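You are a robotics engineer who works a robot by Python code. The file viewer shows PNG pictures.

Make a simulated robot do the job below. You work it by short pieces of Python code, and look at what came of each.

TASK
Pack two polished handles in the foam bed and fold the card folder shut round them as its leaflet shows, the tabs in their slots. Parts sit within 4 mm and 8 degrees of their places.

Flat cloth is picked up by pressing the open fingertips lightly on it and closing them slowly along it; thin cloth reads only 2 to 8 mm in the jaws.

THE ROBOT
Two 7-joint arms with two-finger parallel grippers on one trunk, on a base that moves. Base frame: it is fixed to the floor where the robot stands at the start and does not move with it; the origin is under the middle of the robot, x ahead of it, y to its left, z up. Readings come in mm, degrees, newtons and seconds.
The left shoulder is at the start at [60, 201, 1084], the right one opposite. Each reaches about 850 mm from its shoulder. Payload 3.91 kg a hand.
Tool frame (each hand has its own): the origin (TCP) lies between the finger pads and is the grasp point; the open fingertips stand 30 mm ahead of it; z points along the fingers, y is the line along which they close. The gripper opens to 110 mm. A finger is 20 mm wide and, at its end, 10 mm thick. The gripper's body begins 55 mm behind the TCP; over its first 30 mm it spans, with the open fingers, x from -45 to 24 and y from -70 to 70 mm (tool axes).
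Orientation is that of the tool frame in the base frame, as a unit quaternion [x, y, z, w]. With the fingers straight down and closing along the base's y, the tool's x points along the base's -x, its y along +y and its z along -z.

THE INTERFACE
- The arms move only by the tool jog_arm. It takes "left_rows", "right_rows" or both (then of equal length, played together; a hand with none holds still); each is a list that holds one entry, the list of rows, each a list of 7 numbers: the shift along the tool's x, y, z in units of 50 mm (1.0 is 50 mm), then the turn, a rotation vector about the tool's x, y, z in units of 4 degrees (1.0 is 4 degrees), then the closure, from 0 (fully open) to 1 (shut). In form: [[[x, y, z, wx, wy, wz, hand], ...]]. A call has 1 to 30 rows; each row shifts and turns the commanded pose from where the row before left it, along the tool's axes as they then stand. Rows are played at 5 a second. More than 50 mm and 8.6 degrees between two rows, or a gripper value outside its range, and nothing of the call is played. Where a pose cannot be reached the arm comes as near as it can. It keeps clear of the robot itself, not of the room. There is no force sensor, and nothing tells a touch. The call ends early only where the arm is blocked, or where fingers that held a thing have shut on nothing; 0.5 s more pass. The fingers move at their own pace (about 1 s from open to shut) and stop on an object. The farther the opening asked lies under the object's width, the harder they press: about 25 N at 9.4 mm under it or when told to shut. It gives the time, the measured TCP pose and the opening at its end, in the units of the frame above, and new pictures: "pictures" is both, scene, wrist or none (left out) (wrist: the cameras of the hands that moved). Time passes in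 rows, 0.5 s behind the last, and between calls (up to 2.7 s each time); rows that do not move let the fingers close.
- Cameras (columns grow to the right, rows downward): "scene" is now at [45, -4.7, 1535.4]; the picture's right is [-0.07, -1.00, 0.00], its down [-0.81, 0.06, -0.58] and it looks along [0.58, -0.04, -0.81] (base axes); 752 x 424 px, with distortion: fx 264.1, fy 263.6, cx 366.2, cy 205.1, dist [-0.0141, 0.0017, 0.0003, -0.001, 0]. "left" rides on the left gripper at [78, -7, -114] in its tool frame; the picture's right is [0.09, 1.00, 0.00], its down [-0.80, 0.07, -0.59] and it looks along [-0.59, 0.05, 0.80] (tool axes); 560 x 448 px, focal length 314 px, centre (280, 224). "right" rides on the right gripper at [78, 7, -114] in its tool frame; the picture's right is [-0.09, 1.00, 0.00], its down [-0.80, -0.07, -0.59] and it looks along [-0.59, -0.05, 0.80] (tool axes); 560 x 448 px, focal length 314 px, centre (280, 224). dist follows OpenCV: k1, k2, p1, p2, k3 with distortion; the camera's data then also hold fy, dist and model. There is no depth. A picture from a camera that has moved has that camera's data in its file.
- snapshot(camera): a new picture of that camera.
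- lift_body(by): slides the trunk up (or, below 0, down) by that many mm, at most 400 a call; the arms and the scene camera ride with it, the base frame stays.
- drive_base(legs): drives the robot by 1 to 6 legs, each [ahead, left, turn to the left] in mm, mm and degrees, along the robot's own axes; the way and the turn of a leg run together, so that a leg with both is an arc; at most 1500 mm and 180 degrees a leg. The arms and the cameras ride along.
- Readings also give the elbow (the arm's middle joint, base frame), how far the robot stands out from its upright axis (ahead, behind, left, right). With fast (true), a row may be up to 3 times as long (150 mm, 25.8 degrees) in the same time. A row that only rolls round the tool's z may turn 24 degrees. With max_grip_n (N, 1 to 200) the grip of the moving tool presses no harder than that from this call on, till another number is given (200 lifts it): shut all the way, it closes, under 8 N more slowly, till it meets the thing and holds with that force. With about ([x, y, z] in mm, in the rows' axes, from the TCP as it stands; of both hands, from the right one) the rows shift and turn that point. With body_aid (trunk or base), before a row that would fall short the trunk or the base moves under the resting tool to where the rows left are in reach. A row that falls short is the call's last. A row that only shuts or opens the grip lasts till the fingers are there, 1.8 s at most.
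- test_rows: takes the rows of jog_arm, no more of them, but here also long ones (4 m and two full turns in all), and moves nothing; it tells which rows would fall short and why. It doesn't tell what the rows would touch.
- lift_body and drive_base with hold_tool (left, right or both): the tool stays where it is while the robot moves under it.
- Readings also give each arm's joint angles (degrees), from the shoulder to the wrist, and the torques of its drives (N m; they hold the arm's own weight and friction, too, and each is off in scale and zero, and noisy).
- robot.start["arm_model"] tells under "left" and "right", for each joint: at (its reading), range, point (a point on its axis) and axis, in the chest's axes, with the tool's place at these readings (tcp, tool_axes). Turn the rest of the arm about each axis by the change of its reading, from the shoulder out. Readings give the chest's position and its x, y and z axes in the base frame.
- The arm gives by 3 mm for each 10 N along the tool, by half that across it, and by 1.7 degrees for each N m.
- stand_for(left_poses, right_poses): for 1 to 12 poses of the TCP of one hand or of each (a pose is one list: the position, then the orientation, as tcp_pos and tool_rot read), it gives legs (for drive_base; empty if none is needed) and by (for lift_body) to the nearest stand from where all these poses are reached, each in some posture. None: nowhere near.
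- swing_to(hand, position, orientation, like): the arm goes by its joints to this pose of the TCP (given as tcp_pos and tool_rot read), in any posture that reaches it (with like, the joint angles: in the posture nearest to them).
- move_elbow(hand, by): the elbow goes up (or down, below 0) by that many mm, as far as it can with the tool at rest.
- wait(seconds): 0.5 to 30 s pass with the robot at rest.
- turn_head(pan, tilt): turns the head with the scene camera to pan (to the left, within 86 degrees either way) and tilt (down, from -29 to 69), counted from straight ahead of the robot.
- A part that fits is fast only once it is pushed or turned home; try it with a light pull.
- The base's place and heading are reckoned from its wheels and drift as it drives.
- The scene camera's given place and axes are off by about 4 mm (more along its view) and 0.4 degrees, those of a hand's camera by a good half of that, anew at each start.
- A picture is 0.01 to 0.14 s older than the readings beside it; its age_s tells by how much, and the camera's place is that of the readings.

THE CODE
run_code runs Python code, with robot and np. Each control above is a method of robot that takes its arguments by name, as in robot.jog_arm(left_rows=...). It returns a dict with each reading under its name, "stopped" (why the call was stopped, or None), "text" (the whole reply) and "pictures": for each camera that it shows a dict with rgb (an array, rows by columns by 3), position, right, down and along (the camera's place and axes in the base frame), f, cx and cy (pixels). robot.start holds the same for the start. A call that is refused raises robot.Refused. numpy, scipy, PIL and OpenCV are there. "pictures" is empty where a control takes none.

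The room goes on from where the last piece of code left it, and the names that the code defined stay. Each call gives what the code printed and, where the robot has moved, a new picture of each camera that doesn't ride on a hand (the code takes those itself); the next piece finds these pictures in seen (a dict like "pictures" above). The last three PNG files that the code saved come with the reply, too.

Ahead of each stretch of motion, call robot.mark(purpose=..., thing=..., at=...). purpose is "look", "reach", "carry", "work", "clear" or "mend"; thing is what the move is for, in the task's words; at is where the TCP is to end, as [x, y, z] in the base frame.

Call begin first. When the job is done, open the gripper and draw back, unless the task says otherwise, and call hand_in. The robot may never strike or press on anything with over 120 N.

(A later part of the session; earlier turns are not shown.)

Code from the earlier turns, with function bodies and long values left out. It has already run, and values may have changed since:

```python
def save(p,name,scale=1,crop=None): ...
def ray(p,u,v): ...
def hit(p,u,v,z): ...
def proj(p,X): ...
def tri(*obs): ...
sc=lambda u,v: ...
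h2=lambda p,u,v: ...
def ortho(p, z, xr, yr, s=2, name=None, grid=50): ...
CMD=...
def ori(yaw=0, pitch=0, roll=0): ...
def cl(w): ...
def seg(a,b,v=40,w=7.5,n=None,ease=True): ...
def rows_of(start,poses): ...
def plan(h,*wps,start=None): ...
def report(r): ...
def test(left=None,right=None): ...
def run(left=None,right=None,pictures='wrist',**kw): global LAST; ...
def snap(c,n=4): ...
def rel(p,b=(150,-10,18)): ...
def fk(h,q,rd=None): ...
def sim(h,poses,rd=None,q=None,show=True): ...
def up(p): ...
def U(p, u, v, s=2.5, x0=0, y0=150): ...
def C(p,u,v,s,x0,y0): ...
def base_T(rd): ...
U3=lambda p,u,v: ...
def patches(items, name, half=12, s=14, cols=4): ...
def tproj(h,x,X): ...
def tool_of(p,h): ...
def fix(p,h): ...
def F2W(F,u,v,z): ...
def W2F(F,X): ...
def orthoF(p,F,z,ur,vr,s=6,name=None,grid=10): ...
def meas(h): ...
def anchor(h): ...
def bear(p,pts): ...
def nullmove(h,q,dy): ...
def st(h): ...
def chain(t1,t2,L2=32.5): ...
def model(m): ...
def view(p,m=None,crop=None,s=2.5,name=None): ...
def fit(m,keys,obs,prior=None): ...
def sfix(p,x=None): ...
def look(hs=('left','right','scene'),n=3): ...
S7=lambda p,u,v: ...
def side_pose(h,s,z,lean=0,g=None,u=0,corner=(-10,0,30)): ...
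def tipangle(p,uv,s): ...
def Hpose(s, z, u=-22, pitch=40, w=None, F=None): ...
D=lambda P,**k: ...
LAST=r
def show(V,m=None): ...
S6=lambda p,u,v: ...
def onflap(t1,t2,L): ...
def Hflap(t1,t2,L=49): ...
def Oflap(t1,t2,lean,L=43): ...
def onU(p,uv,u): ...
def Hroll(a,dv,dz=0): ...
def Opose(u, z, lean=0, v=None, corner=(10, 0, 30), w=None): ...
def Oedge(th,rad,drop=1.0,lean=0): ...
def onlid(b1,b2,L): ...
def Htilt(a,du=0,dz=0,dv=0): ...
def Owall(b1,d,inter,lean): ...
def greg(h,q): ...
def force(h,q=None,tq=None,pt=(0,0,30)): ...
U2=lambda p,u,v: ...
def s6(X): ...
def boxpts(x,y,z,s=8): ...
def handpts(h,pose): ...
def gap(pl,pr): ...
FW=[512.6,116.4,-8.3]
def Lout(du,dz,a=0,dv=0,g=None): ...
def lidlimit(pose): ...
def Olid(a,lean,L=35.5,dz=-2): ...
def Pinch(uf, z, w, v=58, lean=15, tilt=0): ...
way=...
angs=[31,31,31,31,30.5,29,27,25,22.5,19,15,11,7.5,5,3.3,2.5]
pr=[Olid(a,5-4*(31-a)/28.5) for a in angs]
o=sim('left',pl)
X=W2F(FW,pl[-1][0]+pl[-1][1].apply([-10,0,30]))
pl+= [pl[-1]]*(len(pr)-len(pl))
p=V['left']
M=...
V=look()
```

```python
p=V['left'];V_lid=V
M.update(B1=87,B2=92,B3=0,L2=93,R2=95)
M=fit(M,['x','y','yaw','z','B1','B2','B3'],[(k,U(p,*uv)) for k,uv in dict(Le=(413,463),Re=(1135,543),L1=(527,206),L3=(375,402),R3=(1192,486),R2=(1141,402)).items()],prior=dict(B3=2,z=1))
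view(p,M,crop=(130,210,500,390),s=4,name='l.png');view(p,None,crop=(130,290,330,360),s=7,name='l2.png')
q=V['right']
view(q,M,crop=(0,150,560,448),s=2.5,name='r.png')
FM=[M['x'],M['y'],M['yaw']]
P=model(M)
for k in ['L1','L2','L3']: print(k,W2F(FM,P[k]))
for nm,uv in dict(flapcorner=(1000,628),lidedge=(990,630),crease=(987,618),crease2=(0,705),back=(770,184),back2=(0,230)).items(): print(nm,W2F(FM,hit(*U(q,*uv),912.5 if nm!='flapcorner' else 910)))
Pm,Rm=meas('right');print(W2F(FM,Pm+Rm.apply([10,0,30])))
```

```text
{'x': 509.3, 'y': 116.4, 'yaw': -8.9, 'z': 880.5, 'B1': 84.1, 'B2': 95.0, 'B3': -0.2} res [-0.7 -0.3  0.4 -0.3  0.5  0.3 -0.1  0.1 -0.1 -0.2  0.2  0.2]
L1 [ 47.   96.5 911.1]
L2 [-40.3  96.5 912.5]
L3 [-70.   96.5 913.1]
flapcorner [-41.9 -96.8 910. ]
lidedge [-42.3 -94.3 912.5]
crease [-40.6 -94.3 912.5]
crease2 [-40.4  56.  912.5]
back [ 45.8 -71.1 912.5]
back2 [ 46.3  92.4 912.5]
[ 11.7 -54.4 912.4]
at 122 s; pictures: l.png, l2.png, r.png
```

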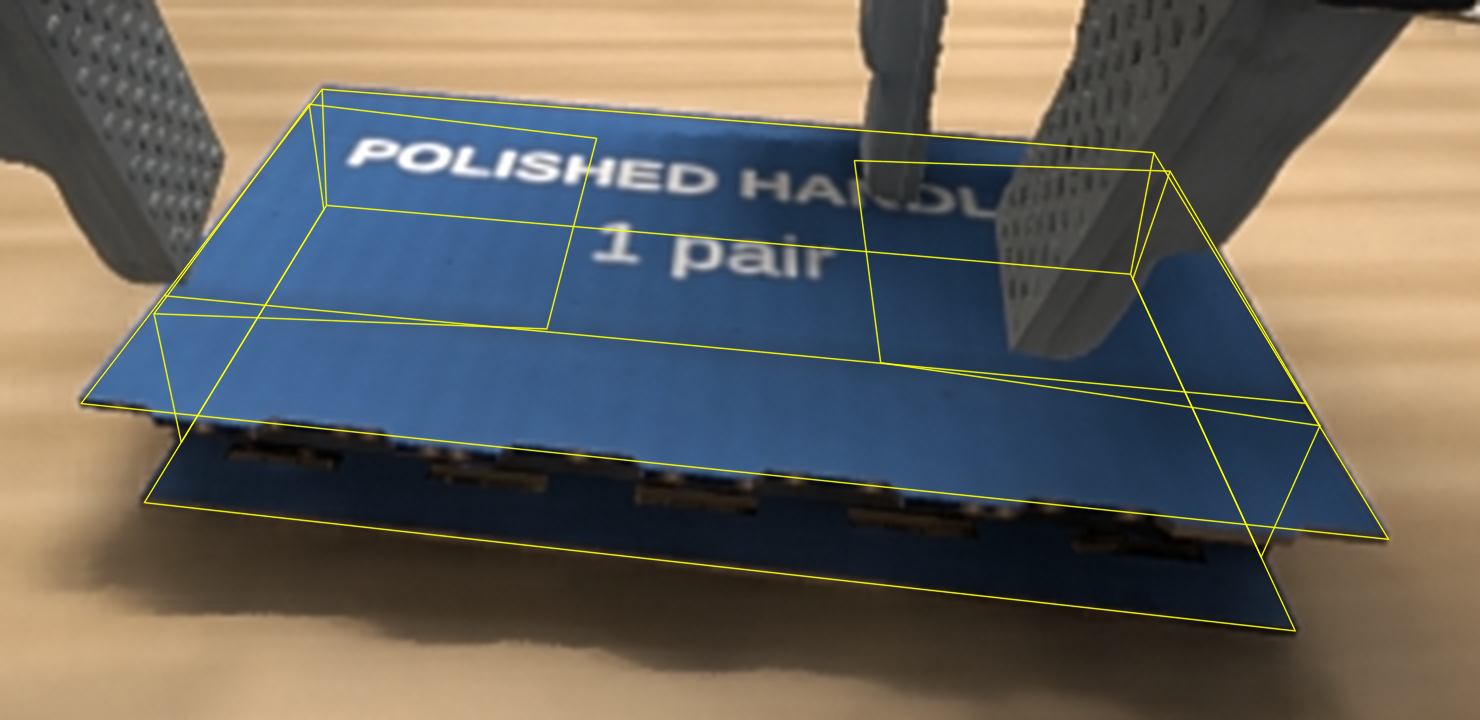

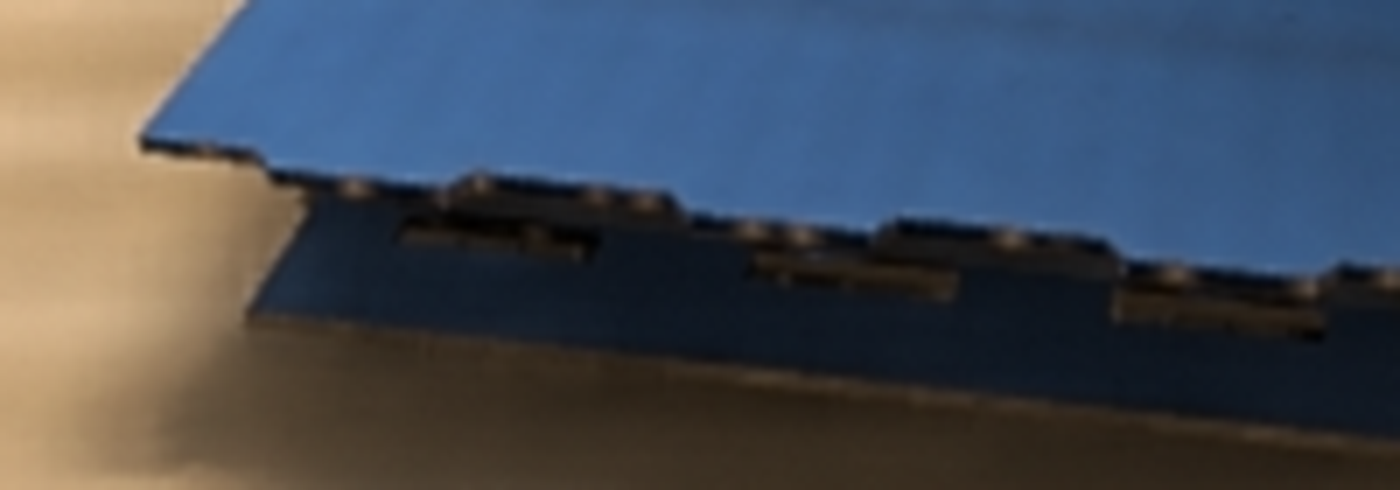

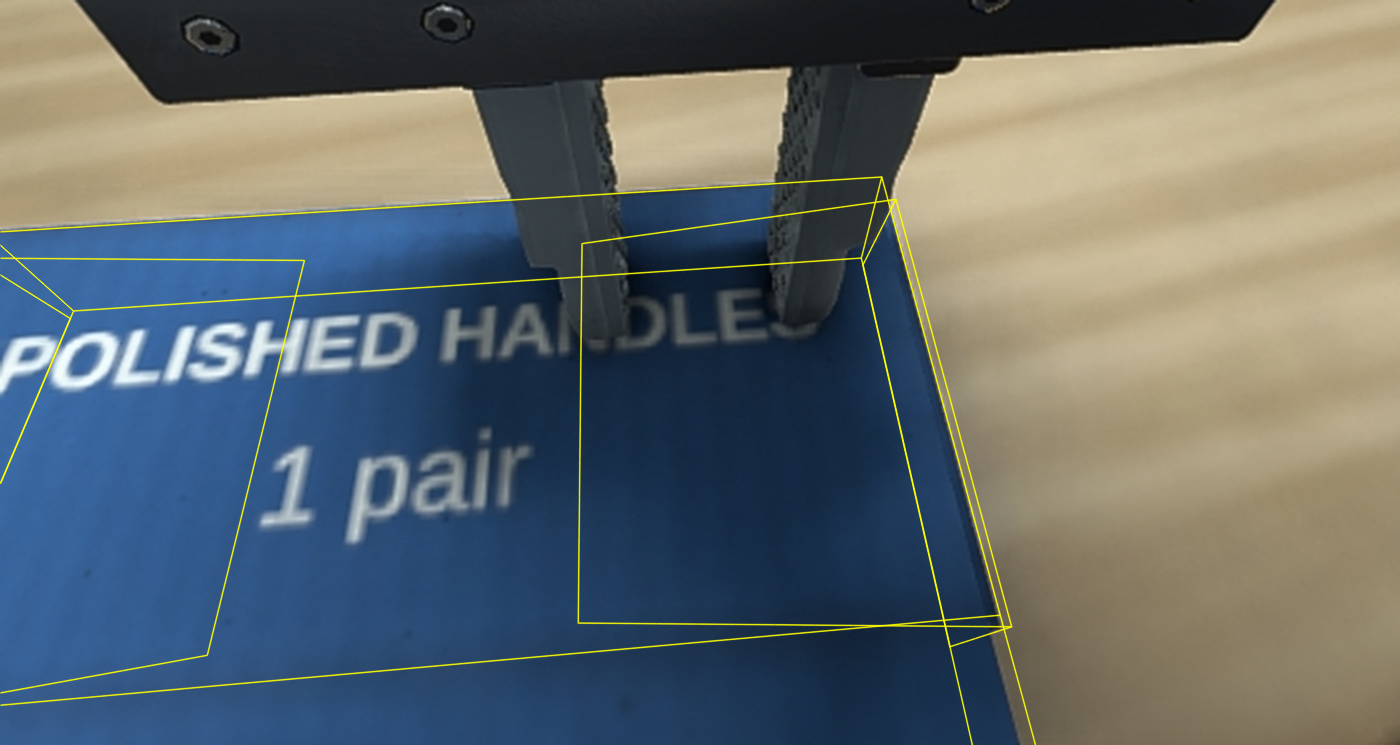

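```python
FW=[509.3,116.4,-8.9]
def Pinch(ub,z,w,v=66,lean=20,wc=None):
    # back finger's inner lowest corner at (ub,v,z) for true opening w
    R=ori(FW[2]-90,lean)
    return [F2W(FW,ub,v,z)-R.apply([10,w/2,30]),R,cl(w if wc is None else wc)]
tgt=Pinch(51,919,110)
pl=plan('left',D(tgt,n=16))
for i,p_ in enumerate(pl):
    t=(i+1)/len(pl);p_[0]=p_[0]+F2W([0,0,FW[2]],0,10*np.sin(np.pi*t),14*np.sin(np.pi*t**1.6))
print([round(handpts('left',p_)[:,2].min()) for p_ in pl]);print(gap(pl,[CMD['right']]));sim('left',pl)
r=test(left=pl)
print(np.abs(np.linalg.norm(np.array(rows_of(CMD['left'],pl))[:,3:6],axis=1)*4).max())
if 'every row' in r['text']:
    robot.mark(purpose='reach',thing='front wall of the card folder',at=[float(x) for x in tgt[0]])
    run(left=pl,max_grip_n=25)
    V=look();show(V);st('left');print(LAST['left_elbow'])
```

```text
[950, 949, 948, 947, 947, 946, 945, 945, 943, 942, 940, 937, 933, 929, 924, 919]
[18, 17, 17, 17, 20, 22, 27, 32, 34, 31, 29, 27, 27, 27, 26, 26]
left q end [-21.2  21.6  -2.   95.    1.9  72.4 -96.6] elbow [ 234.8  298.1 1243.7] wrist [ 526.6  252.4 1143.2] min wall gap elbow 29
every row is in reach
7.225631067762543
t 125.1 stopped None
left [515.6 184.4 950. ] err [-0.1  1.3 -0.6] rot [-0.2 -0.1  0.3] w 109.6 q [-20.6, 21.2, -1.2, 95.7, 1.6, 72.0, -96.4]
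right [522.3  58.8 942.2] err [-1.   0.   0.8] rot [-0.1 -0.1 -0.4] w 29.5 q [-41.5, 20.9, -9.1, 101.7, -13.6, 69.8, 65.4]
left cmd [515.7 183.1 950.6] read [515.6 184.4 950. ] cam [515.3 183.9 950.3] fk [514.8 182.4 951. ] tq [-4.11, -8.84, 2.74, -5.43, 0.46, 0.04, -0.01] w 109.6
[233.0, 296.6, 1243.9]
at 125 s; pictures: scene, l.png, r.png, s.png
```

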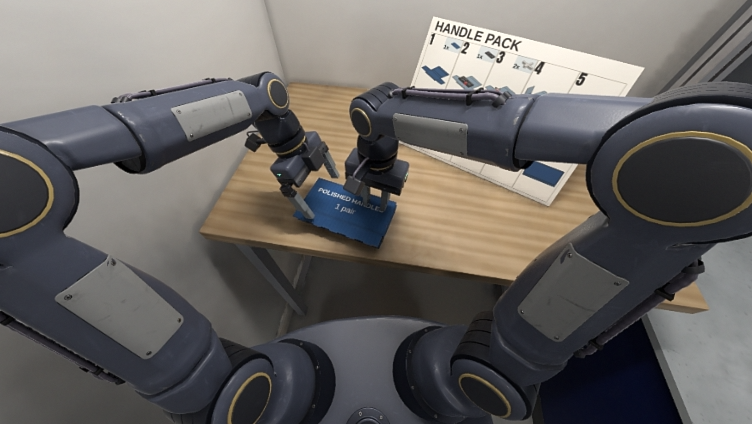

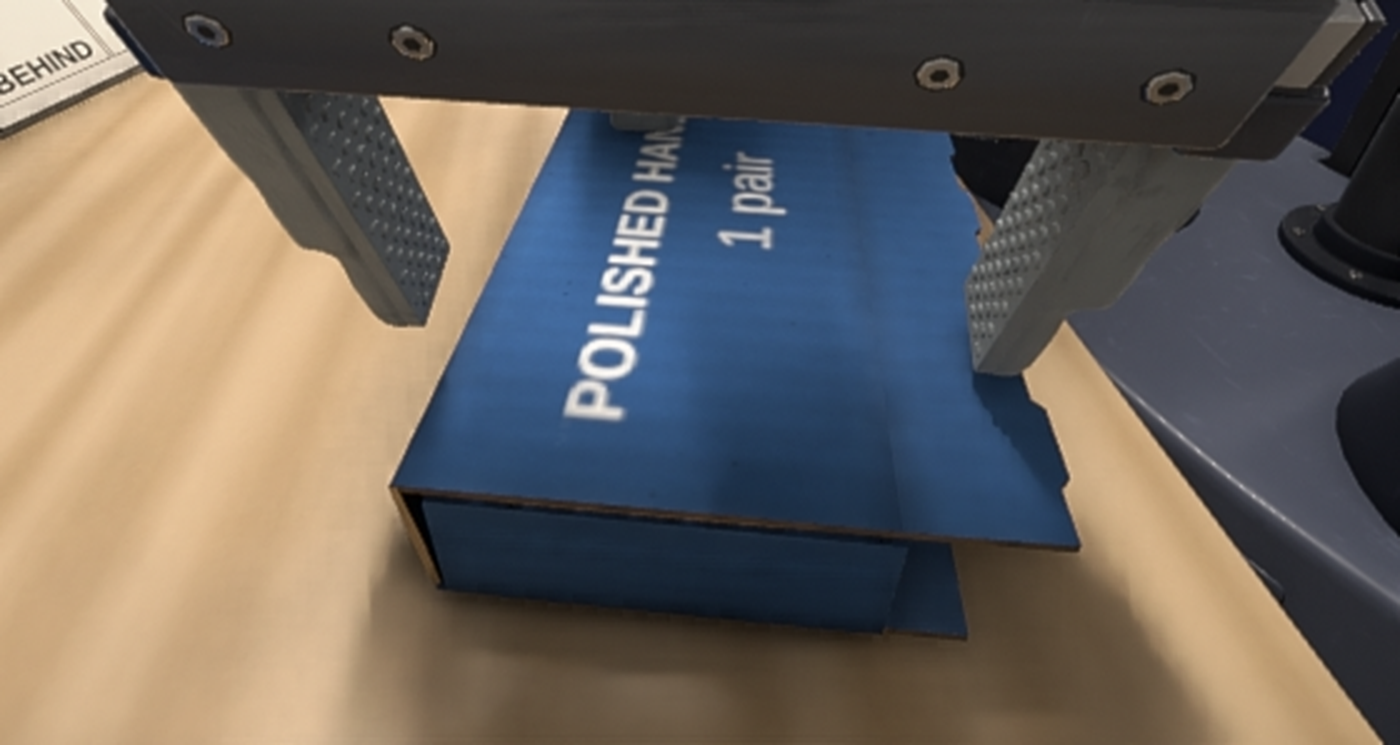

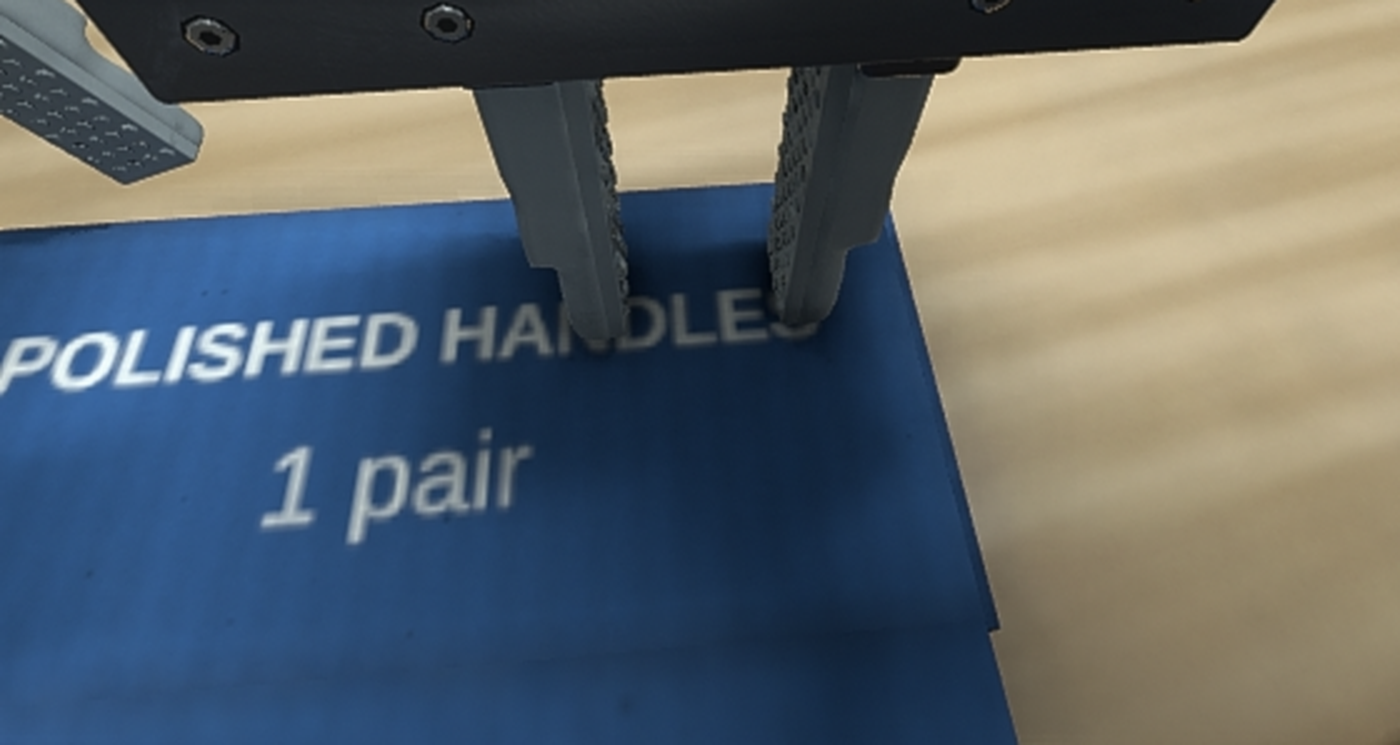

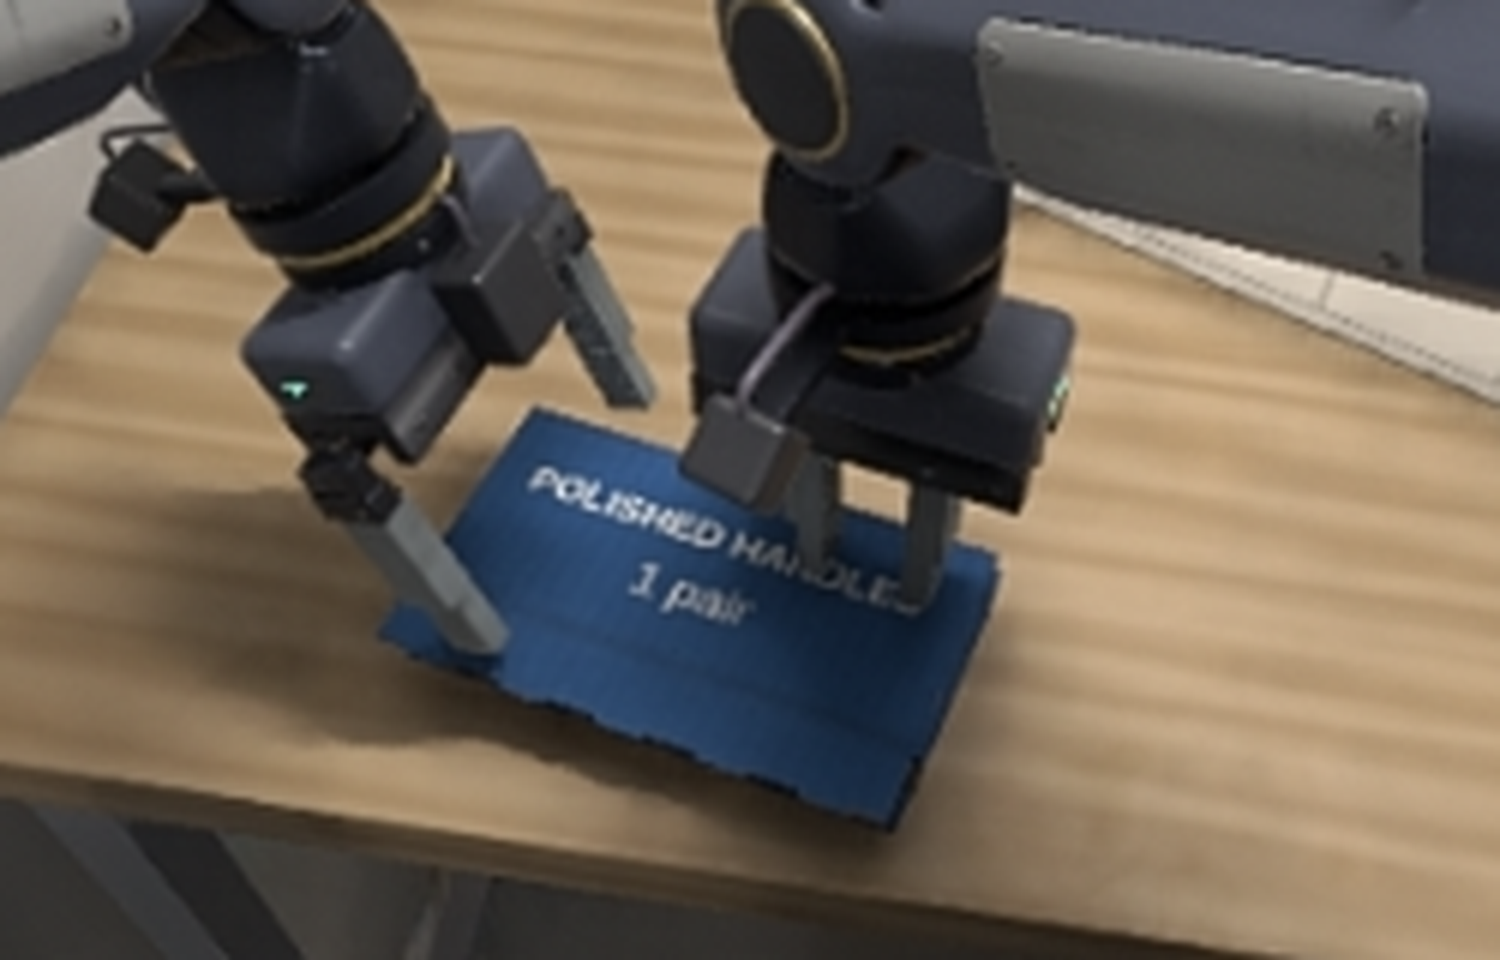

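```python
def onV(p,uv,v):
    o,d=ray(p,*uv[1:]);a=W2F(FW,o);b=W2F(FW,o+d);return a+(b-a)*(v-a[1])/(b[1]-a[1])
p=V['left'];V_side=V
for k,uv in dict(L1=(393,488),L2=(900,534),L3=(1079,548),L0=(442,588),Le=(967,636),wtb=(422,500),wtf=(908,546),wbf=(884,631)).items(): print(k,onV(p,U(p,*uv),97.5))
for uv in ((425,325),(975,373)): print('finger',onV(p,U(p,*uv),67))
print('edge',[W2F(FW,hit(*U(p,*uv),912)) for uv in ((570,108),(480,298),(391,486))])
print(W2F(FW,tri(U(p,1079,548),U(V_lid['left'],375,402))[0]),W2F(FW,tri(U(p,967,636),U(V_lid['left'],413,463))[0]))
view(p,None,crop=(140,320,450,420),s=5,name='l.png')
```

```text
L1 [ 45.6  97.5 910.2]
L2 [-42.2  97.5 910.4]
L3 [-71.6  97.5 911. ]
L0 [ 41.6  97.5 879.3]
Le [-59.7  97.5 880.5]
wtb [ 40.8  97.5 907.5]
wtf [-44.1  97.5 907.2]
wbf [-44.4  97.5 879.4]
finger [ 49.9  67.  919.7]
finger [-59.2  67.  918.6]
edge [array([ 45.1, -42. , 912. ]), array([ 45.2,  49.6, 912. ]), array([ 45.2,  98.3, 912. ])]
[-70.3  97.6 912.4] [-58.8  97.2 881.5]
at 125 s; pictures: l.png
```

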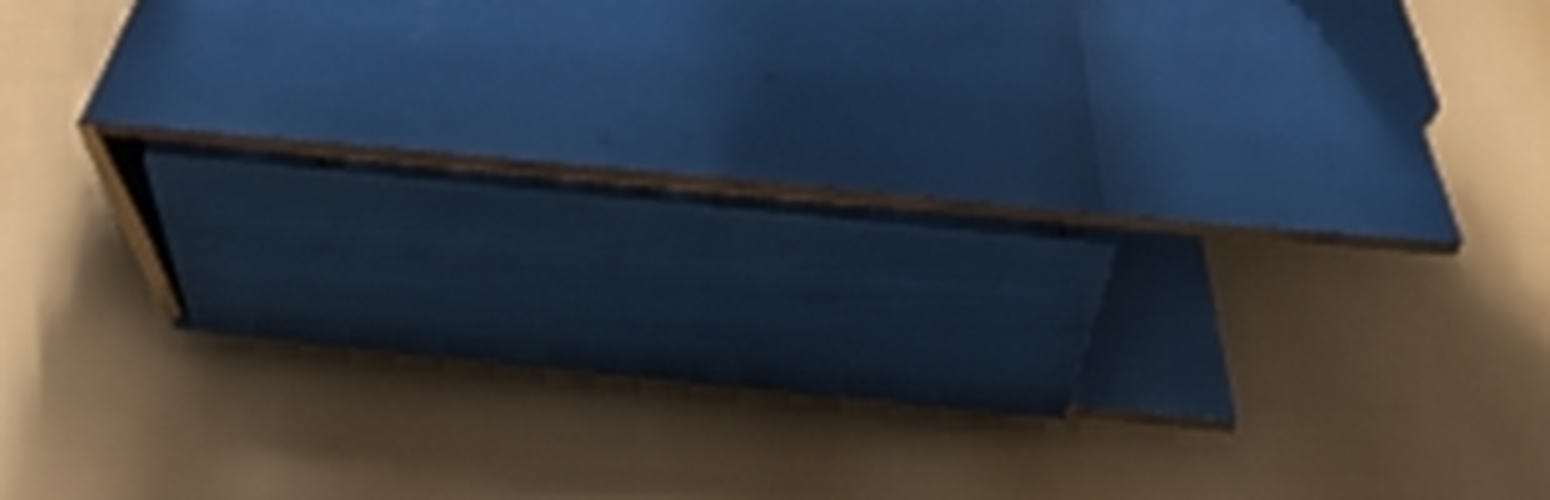

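```python
steps=[(49.3,914,110,110),(48.4,909,110,110),(47,905,110,110),(45.6,902,110,106),(45,899.5,107.5,102.7),(44.6,897.5,104.5,99.4),(44.3,895.8,101.5,96),(44.2,894.6,98.5,96)]
pl=[Pinch(ub,z,w,wc=wc) for ub,z,w,wc in steps]
r0=[CMD['right'][0].copy(),CMD['right'][1],CMD['right'][2]]
eu=F2W([0,0,FW[2]],1,0,0)
pr=[[r0[0]-eu*d,r0[1],r0[2]] for d in (0,0.5,1.8,3,3,3,3,3)]
robot.mark(purpose='work',thing='front wall of the card folder',at=[float(x) for x in pl[-1][0]])
run(left=pl,right=pr)
V=look();show(V);print(force('left')[0],force('right')[0])
```

```text
t 127.2 stopped None
left [516.  182.5 931.1] err [ 1.3 -0.7  4.9] rot [-0.3  0.4  0.4] w 98.3 q [-21.6, 22.6, -3.9, 97.5, 2.8, 69.2, -98.1]
right [518.8  59.8 942.5] err [-1.5  0.6  1.1] rot [-0.1 -0.3 -0.2] w 29.5 q [-42.0, 20.7, -9.0, 102.2, -13.9, 69.5, 66.0]
[ 1.8 -0.5 14.3] [ 1.2 -1.1  4.7]
at 127 s; pictures: scene, l.png, r.png, s.png
```

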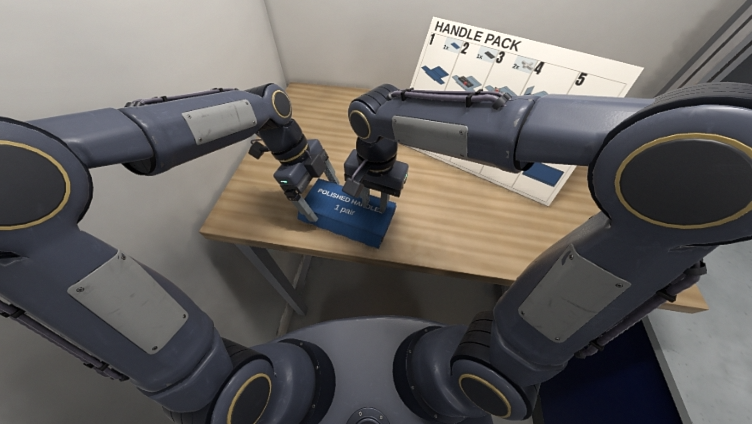

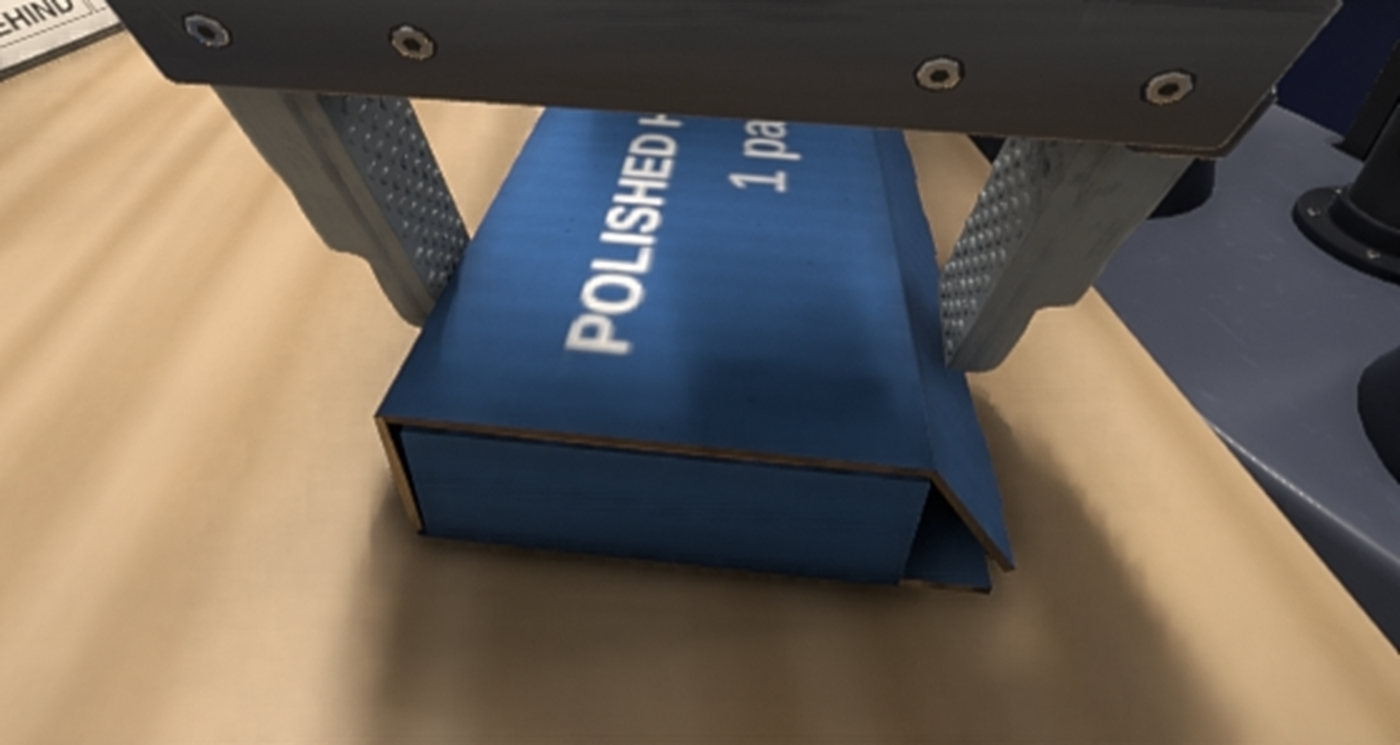

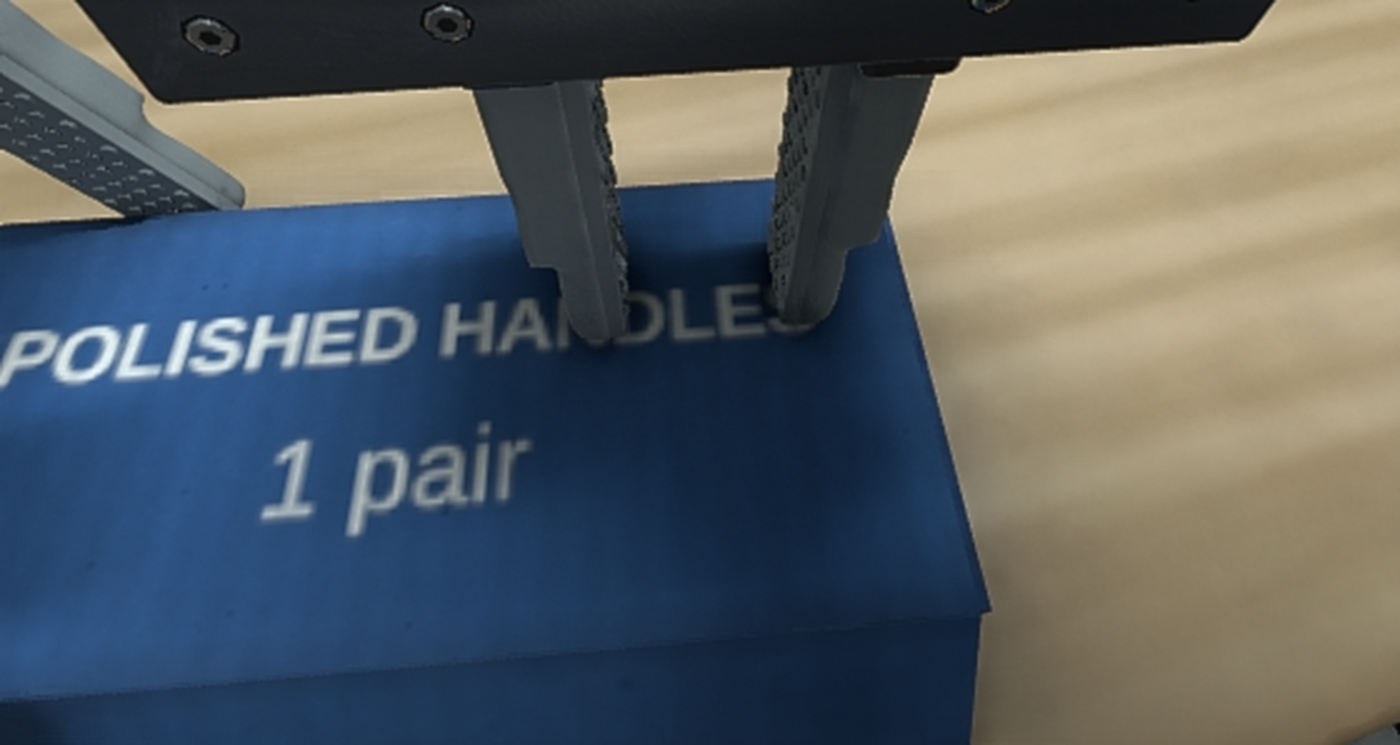

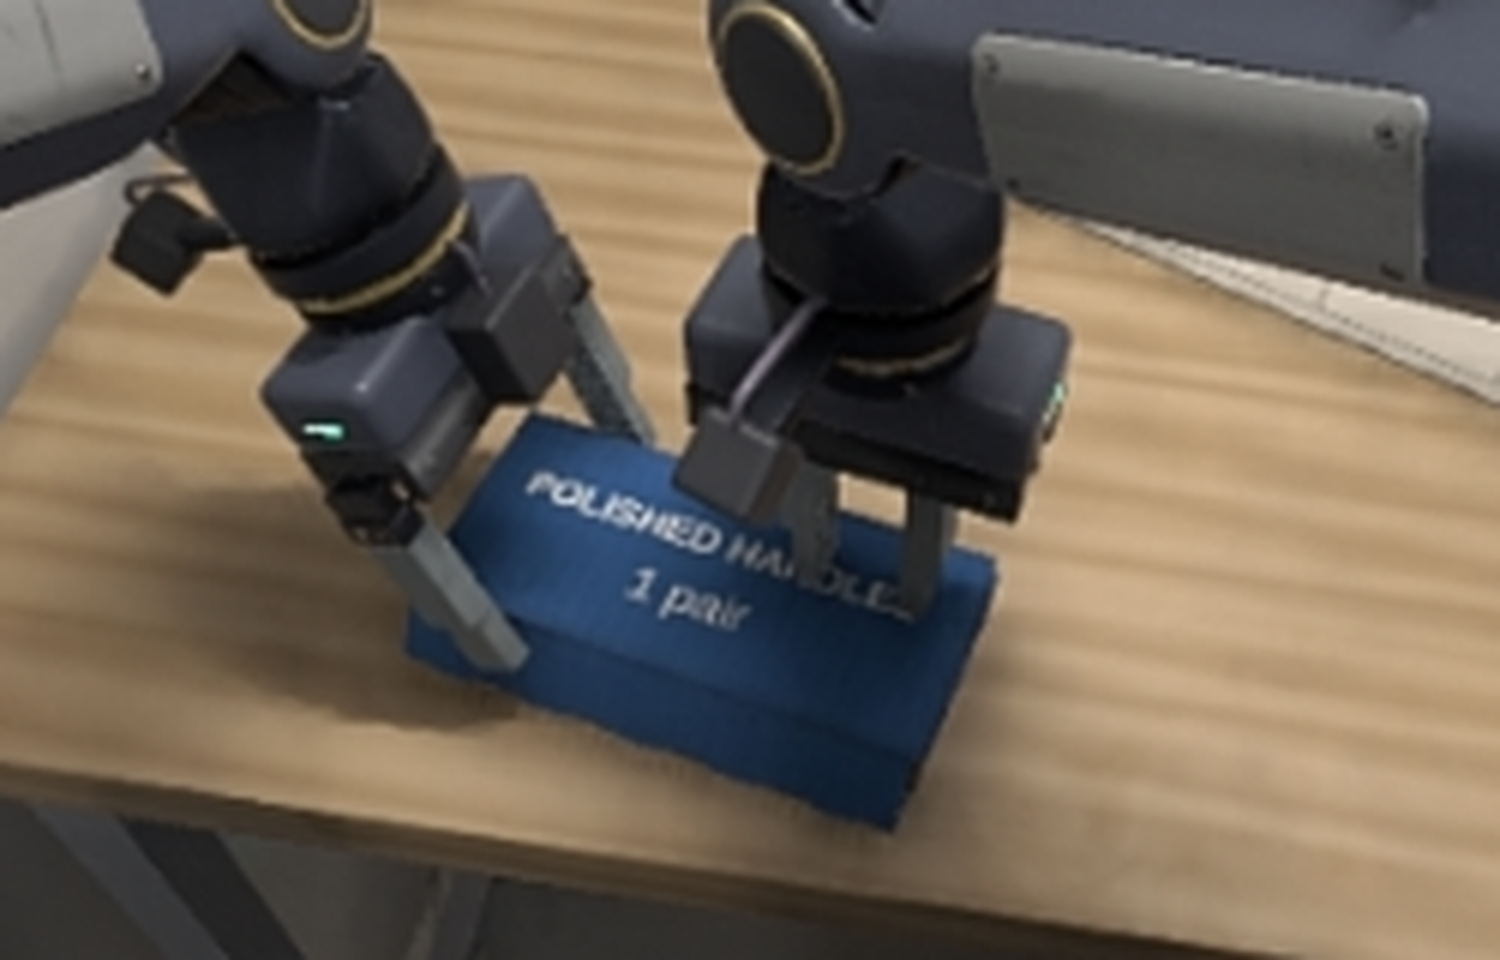

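```python
p=V['left']
pts={k:onV(p,U(p,*uv),97.5) for k,uv in dict(L1=(380,417),L2=(934,474),L3=(1010,569),L0=(421,534),Le=(990,590),wtb=(400,430),wtf=(929,481),wbf=(898,581)).items()}
for k in pts: print(k,pts[k])
d=pts['L3']-pts['L2'];print('phi',np.degrees(np.arctan2(-d[2],-d[0])),np.linalg.norm(d))
d=pts['L1']-pts['L0'];print('B1',np.degrees(np.arctan2(d[2],d[0])),np.linalg.norm(d))
Pm,Rm=meas('left');print(W2F(FW,Pm+Rm.apply([10,49.2,30])),W2F(FW,Pm+Rm.apply([10,-49.2,30])));st('left')
view(p,None,crop=(130,290,440,400),s=5,name='l.png')
```

```text
L1 [ 45.1  97.5 909.7]
L2 [-43.4  97.5 908.8]
L3 [-60.6  97.5 886. ]
L0 [ 43.4  97.5 878.2]
Le [-58.9  97.5 879.2]
wtb [ 42.3  97.5 906.9]
wtf [-42.9  97.5 907. ]
wbf [-42.9  97.5 879.1]
phi 52.847653857712025 28.611909774086268
B1 86.9308540611014 31.513720558745156
[ 45.7  66.  899.2] [-52.7  65.3 899.8]
left cmd [514.7 183.2 926.2] read [516.  182.5 931.1] cam [516.7 183.2 931.1] fk [514.9 182.3 932.1] tq [-2.25, -3.49, 0.4, -1.23, -0.88, 0.33, -0.14] w 98.3
at 127 s; pictures: l.png
```

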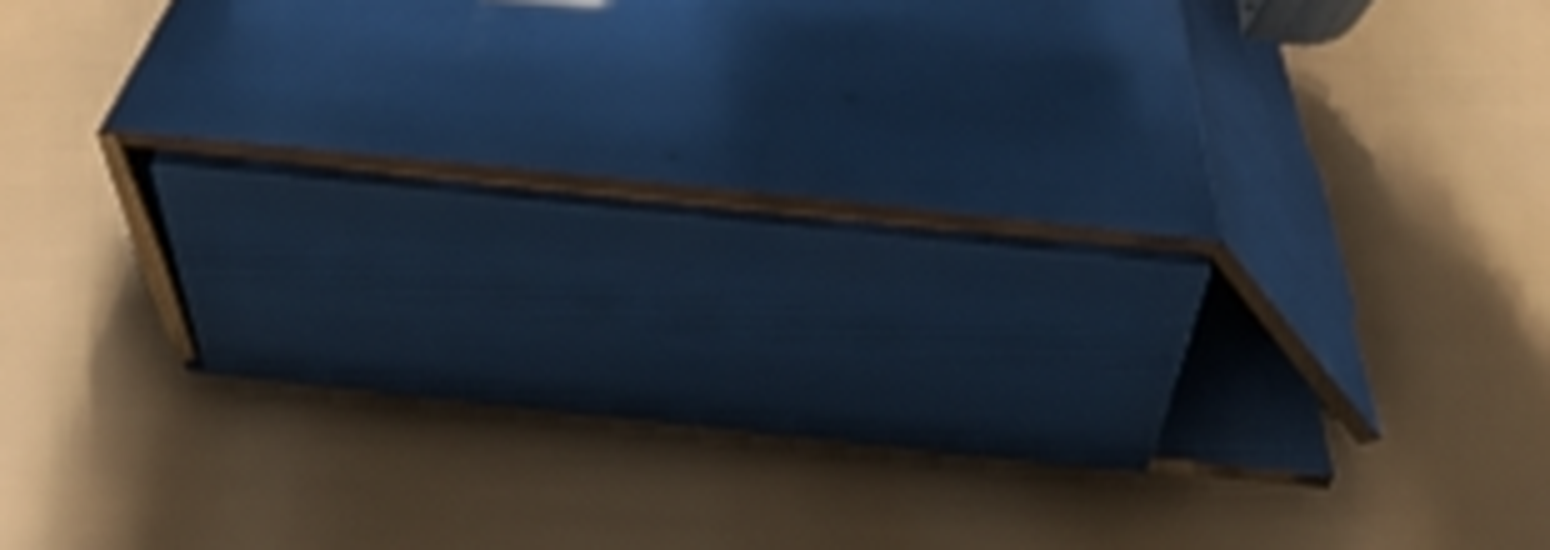

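```python
steps=[(44,895.2,98,92.5),(43.7,896,95.5,89),(43.5,896.6,93,85.5),(43.5,897,91,82),(43.5,897,89.5,82),(43.5,897,89.3,82)]
pl=[Pinch(ub,z,w,wc=wc) for ub,z,w,wc in steps]
robot.mark(purpose='work',thing='front wall of the card folder',at=[float(x) for x in pl[-1][0]])
run(left=pl)
V=look();show(V);print(force('left')[0],force('right')[0])
view(V['left'],None,crop=(110,230,450,400),s=4.5,name='l.png');
```

```text
t 128.9 stopped None
left [519.6 181.8 929.5] err [ 1.1 -0.8  0.9] rot [-0.2 -0.1  0.4] w 90.4 q [-21.6, 23.0, -3.8, 97.3, 2.7, 68.5, -98.1]
right [518.4  60.  942.9] err [-1.9  0.8  1.5] rot [-0.2 -0.2 -0.2] w 29.4 q [-41.9, 20.7, -9.0, 102.1, -13.8, 69.7, 65.9]
[-0.5  0.7  5.4] [-1.  -1.8  4.8]
at 129 s; pictures: scene, r.png, s.png, l.png
```

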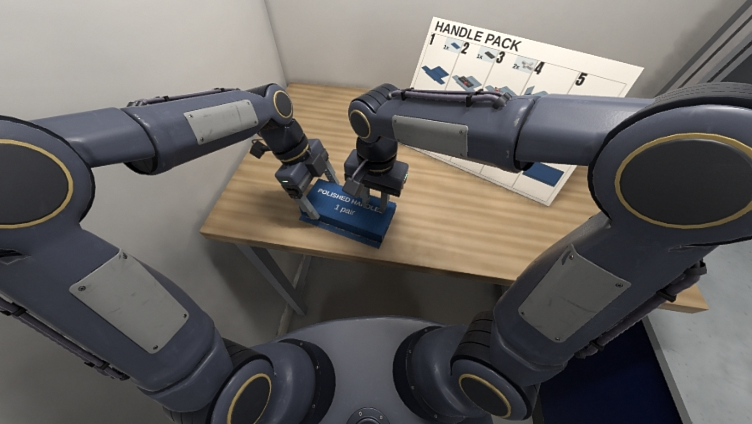

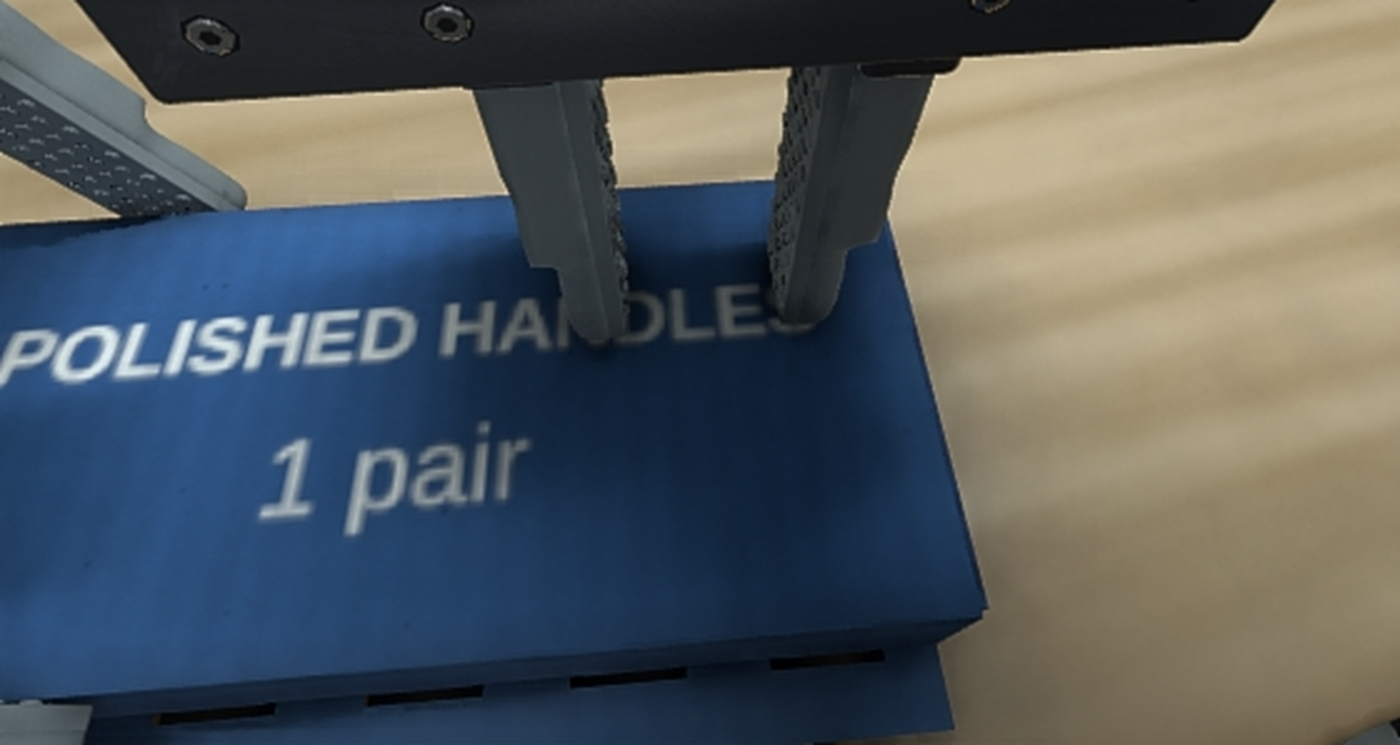

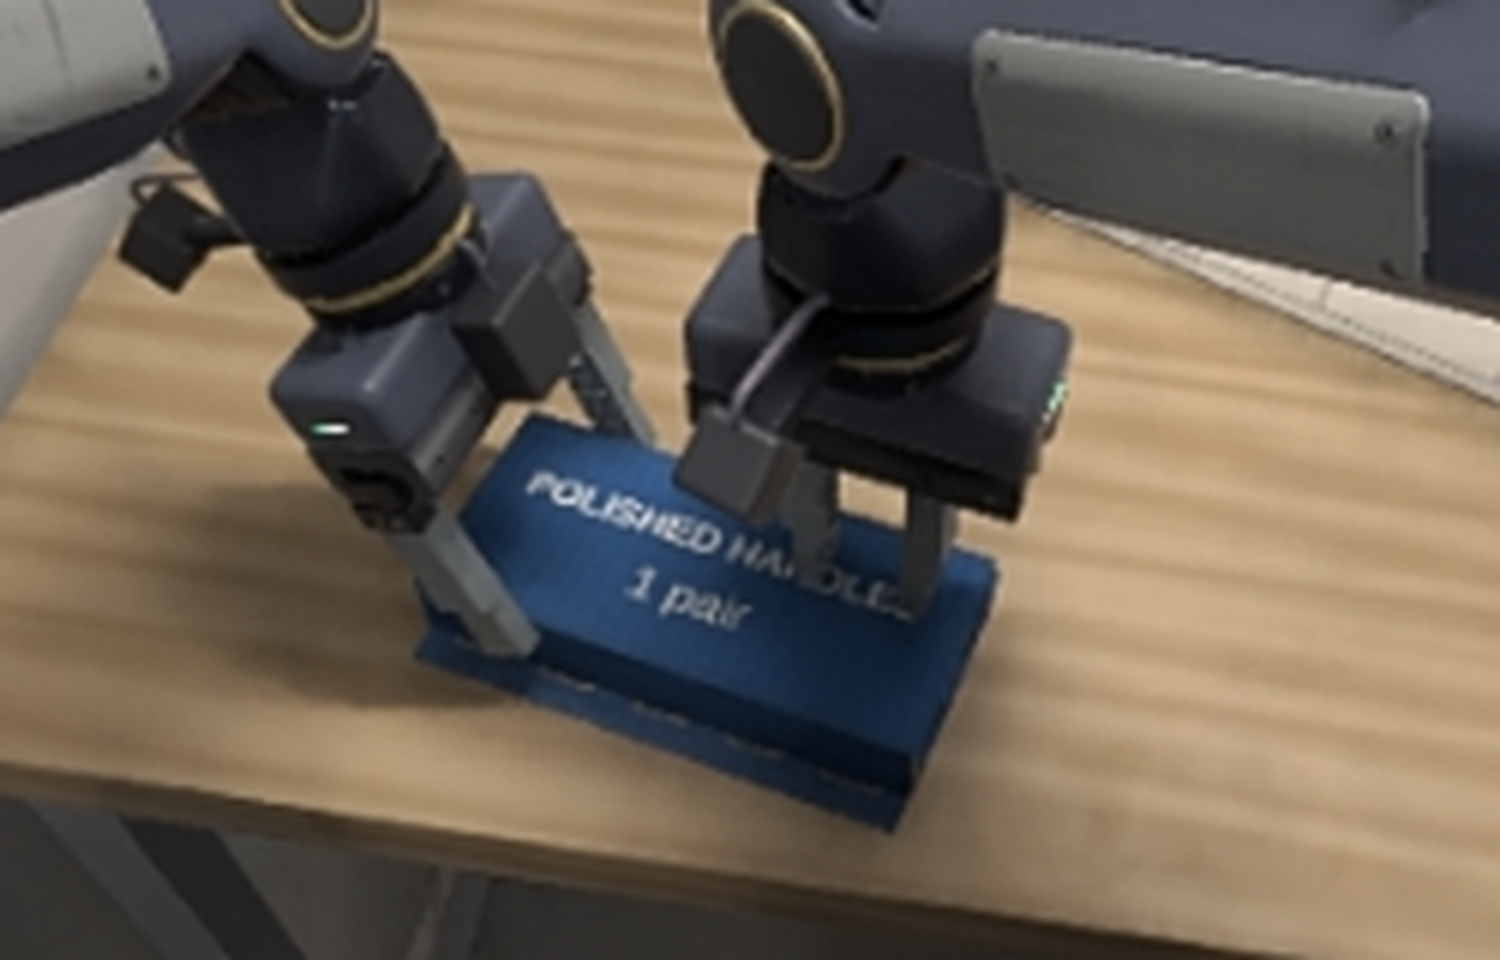

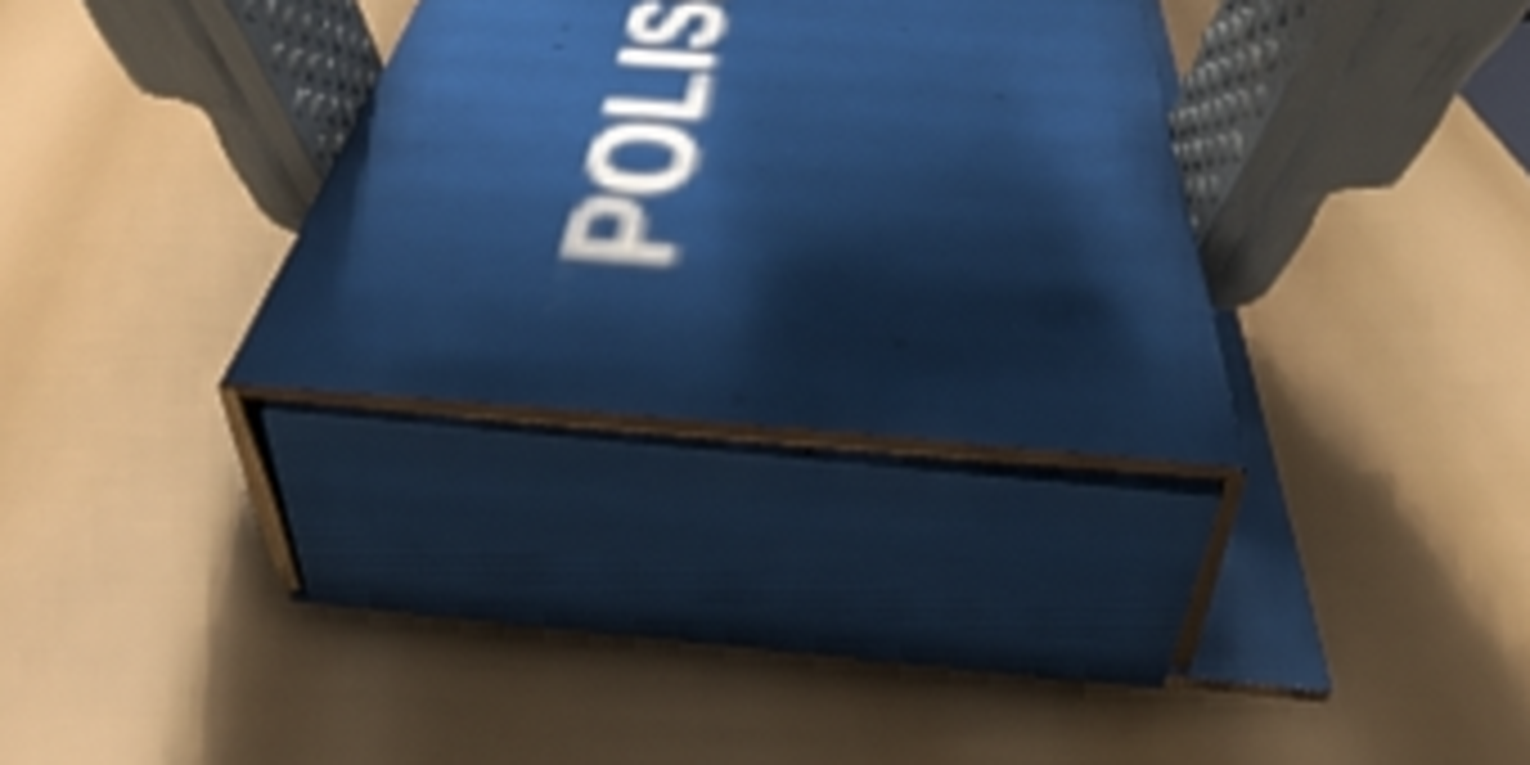

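```python
V=look(n=8)
view(V['left'],None,crop=(345,320,425,400),s=14,name='l.png')
view(V['right'],None,crop=(210,375,410,448),s=8,name='r.png')
view(V['left'],None,crop=(145,300,215,375),s=12,name='l2.png')
print(LAST['text'])
```

```text
time: 128.9
left_tcp_pos: [519.6, 181.8, 929.5]
left_tool_rot: [0.746, 0.642, -0.132, 0.115]
left_width: 90.4
left_joint angles: [-21.6, 23.0, -3.8, 97.3, 2.7, 68.5, -98.1]
left_joint torques: [-3.9, -6.51, 2.1, -4.25, 0.08, -0.05, -0.06]
left_elbow: [242.3, 295.7, 1241.2]
right_tcp_pos: [518.4, 60.0, 942.9]
right_tool_rot: [0.074, 0.997, -0.001, -0.007]
right_width: 29.4
right_joint angles: [-41.9, 20.7, -9.0, 102.1, -13.8, 69.7, 65.9]
right_joint torques: [-3.08, -6.6, 1.0, -4.81, 0.01, -0.5, 0.02]
right_elbow: [364.4, -185.9, 1256.6]
left joints allow a turn about the tool's z of: [80.0, -320.0]
trunk travel left (down, up): [-378.0, 212.0]
robot x, y, heading: [150.1, -10.3, 18.0]
stands out: [493.0, 287.0, 330.0, 302.0]
chest position: [150.7, -9.9, 934.6]
chest axes: [[0.9515, 0.3076, -0.0009], [-0.3076, 0.9515, -0.0002], [0.0008, 0.0004, 1.0]]
head pan, tilt: [-4.1, 54.5]
at 129 s; pictures: l.png, r.png, l2.png
```

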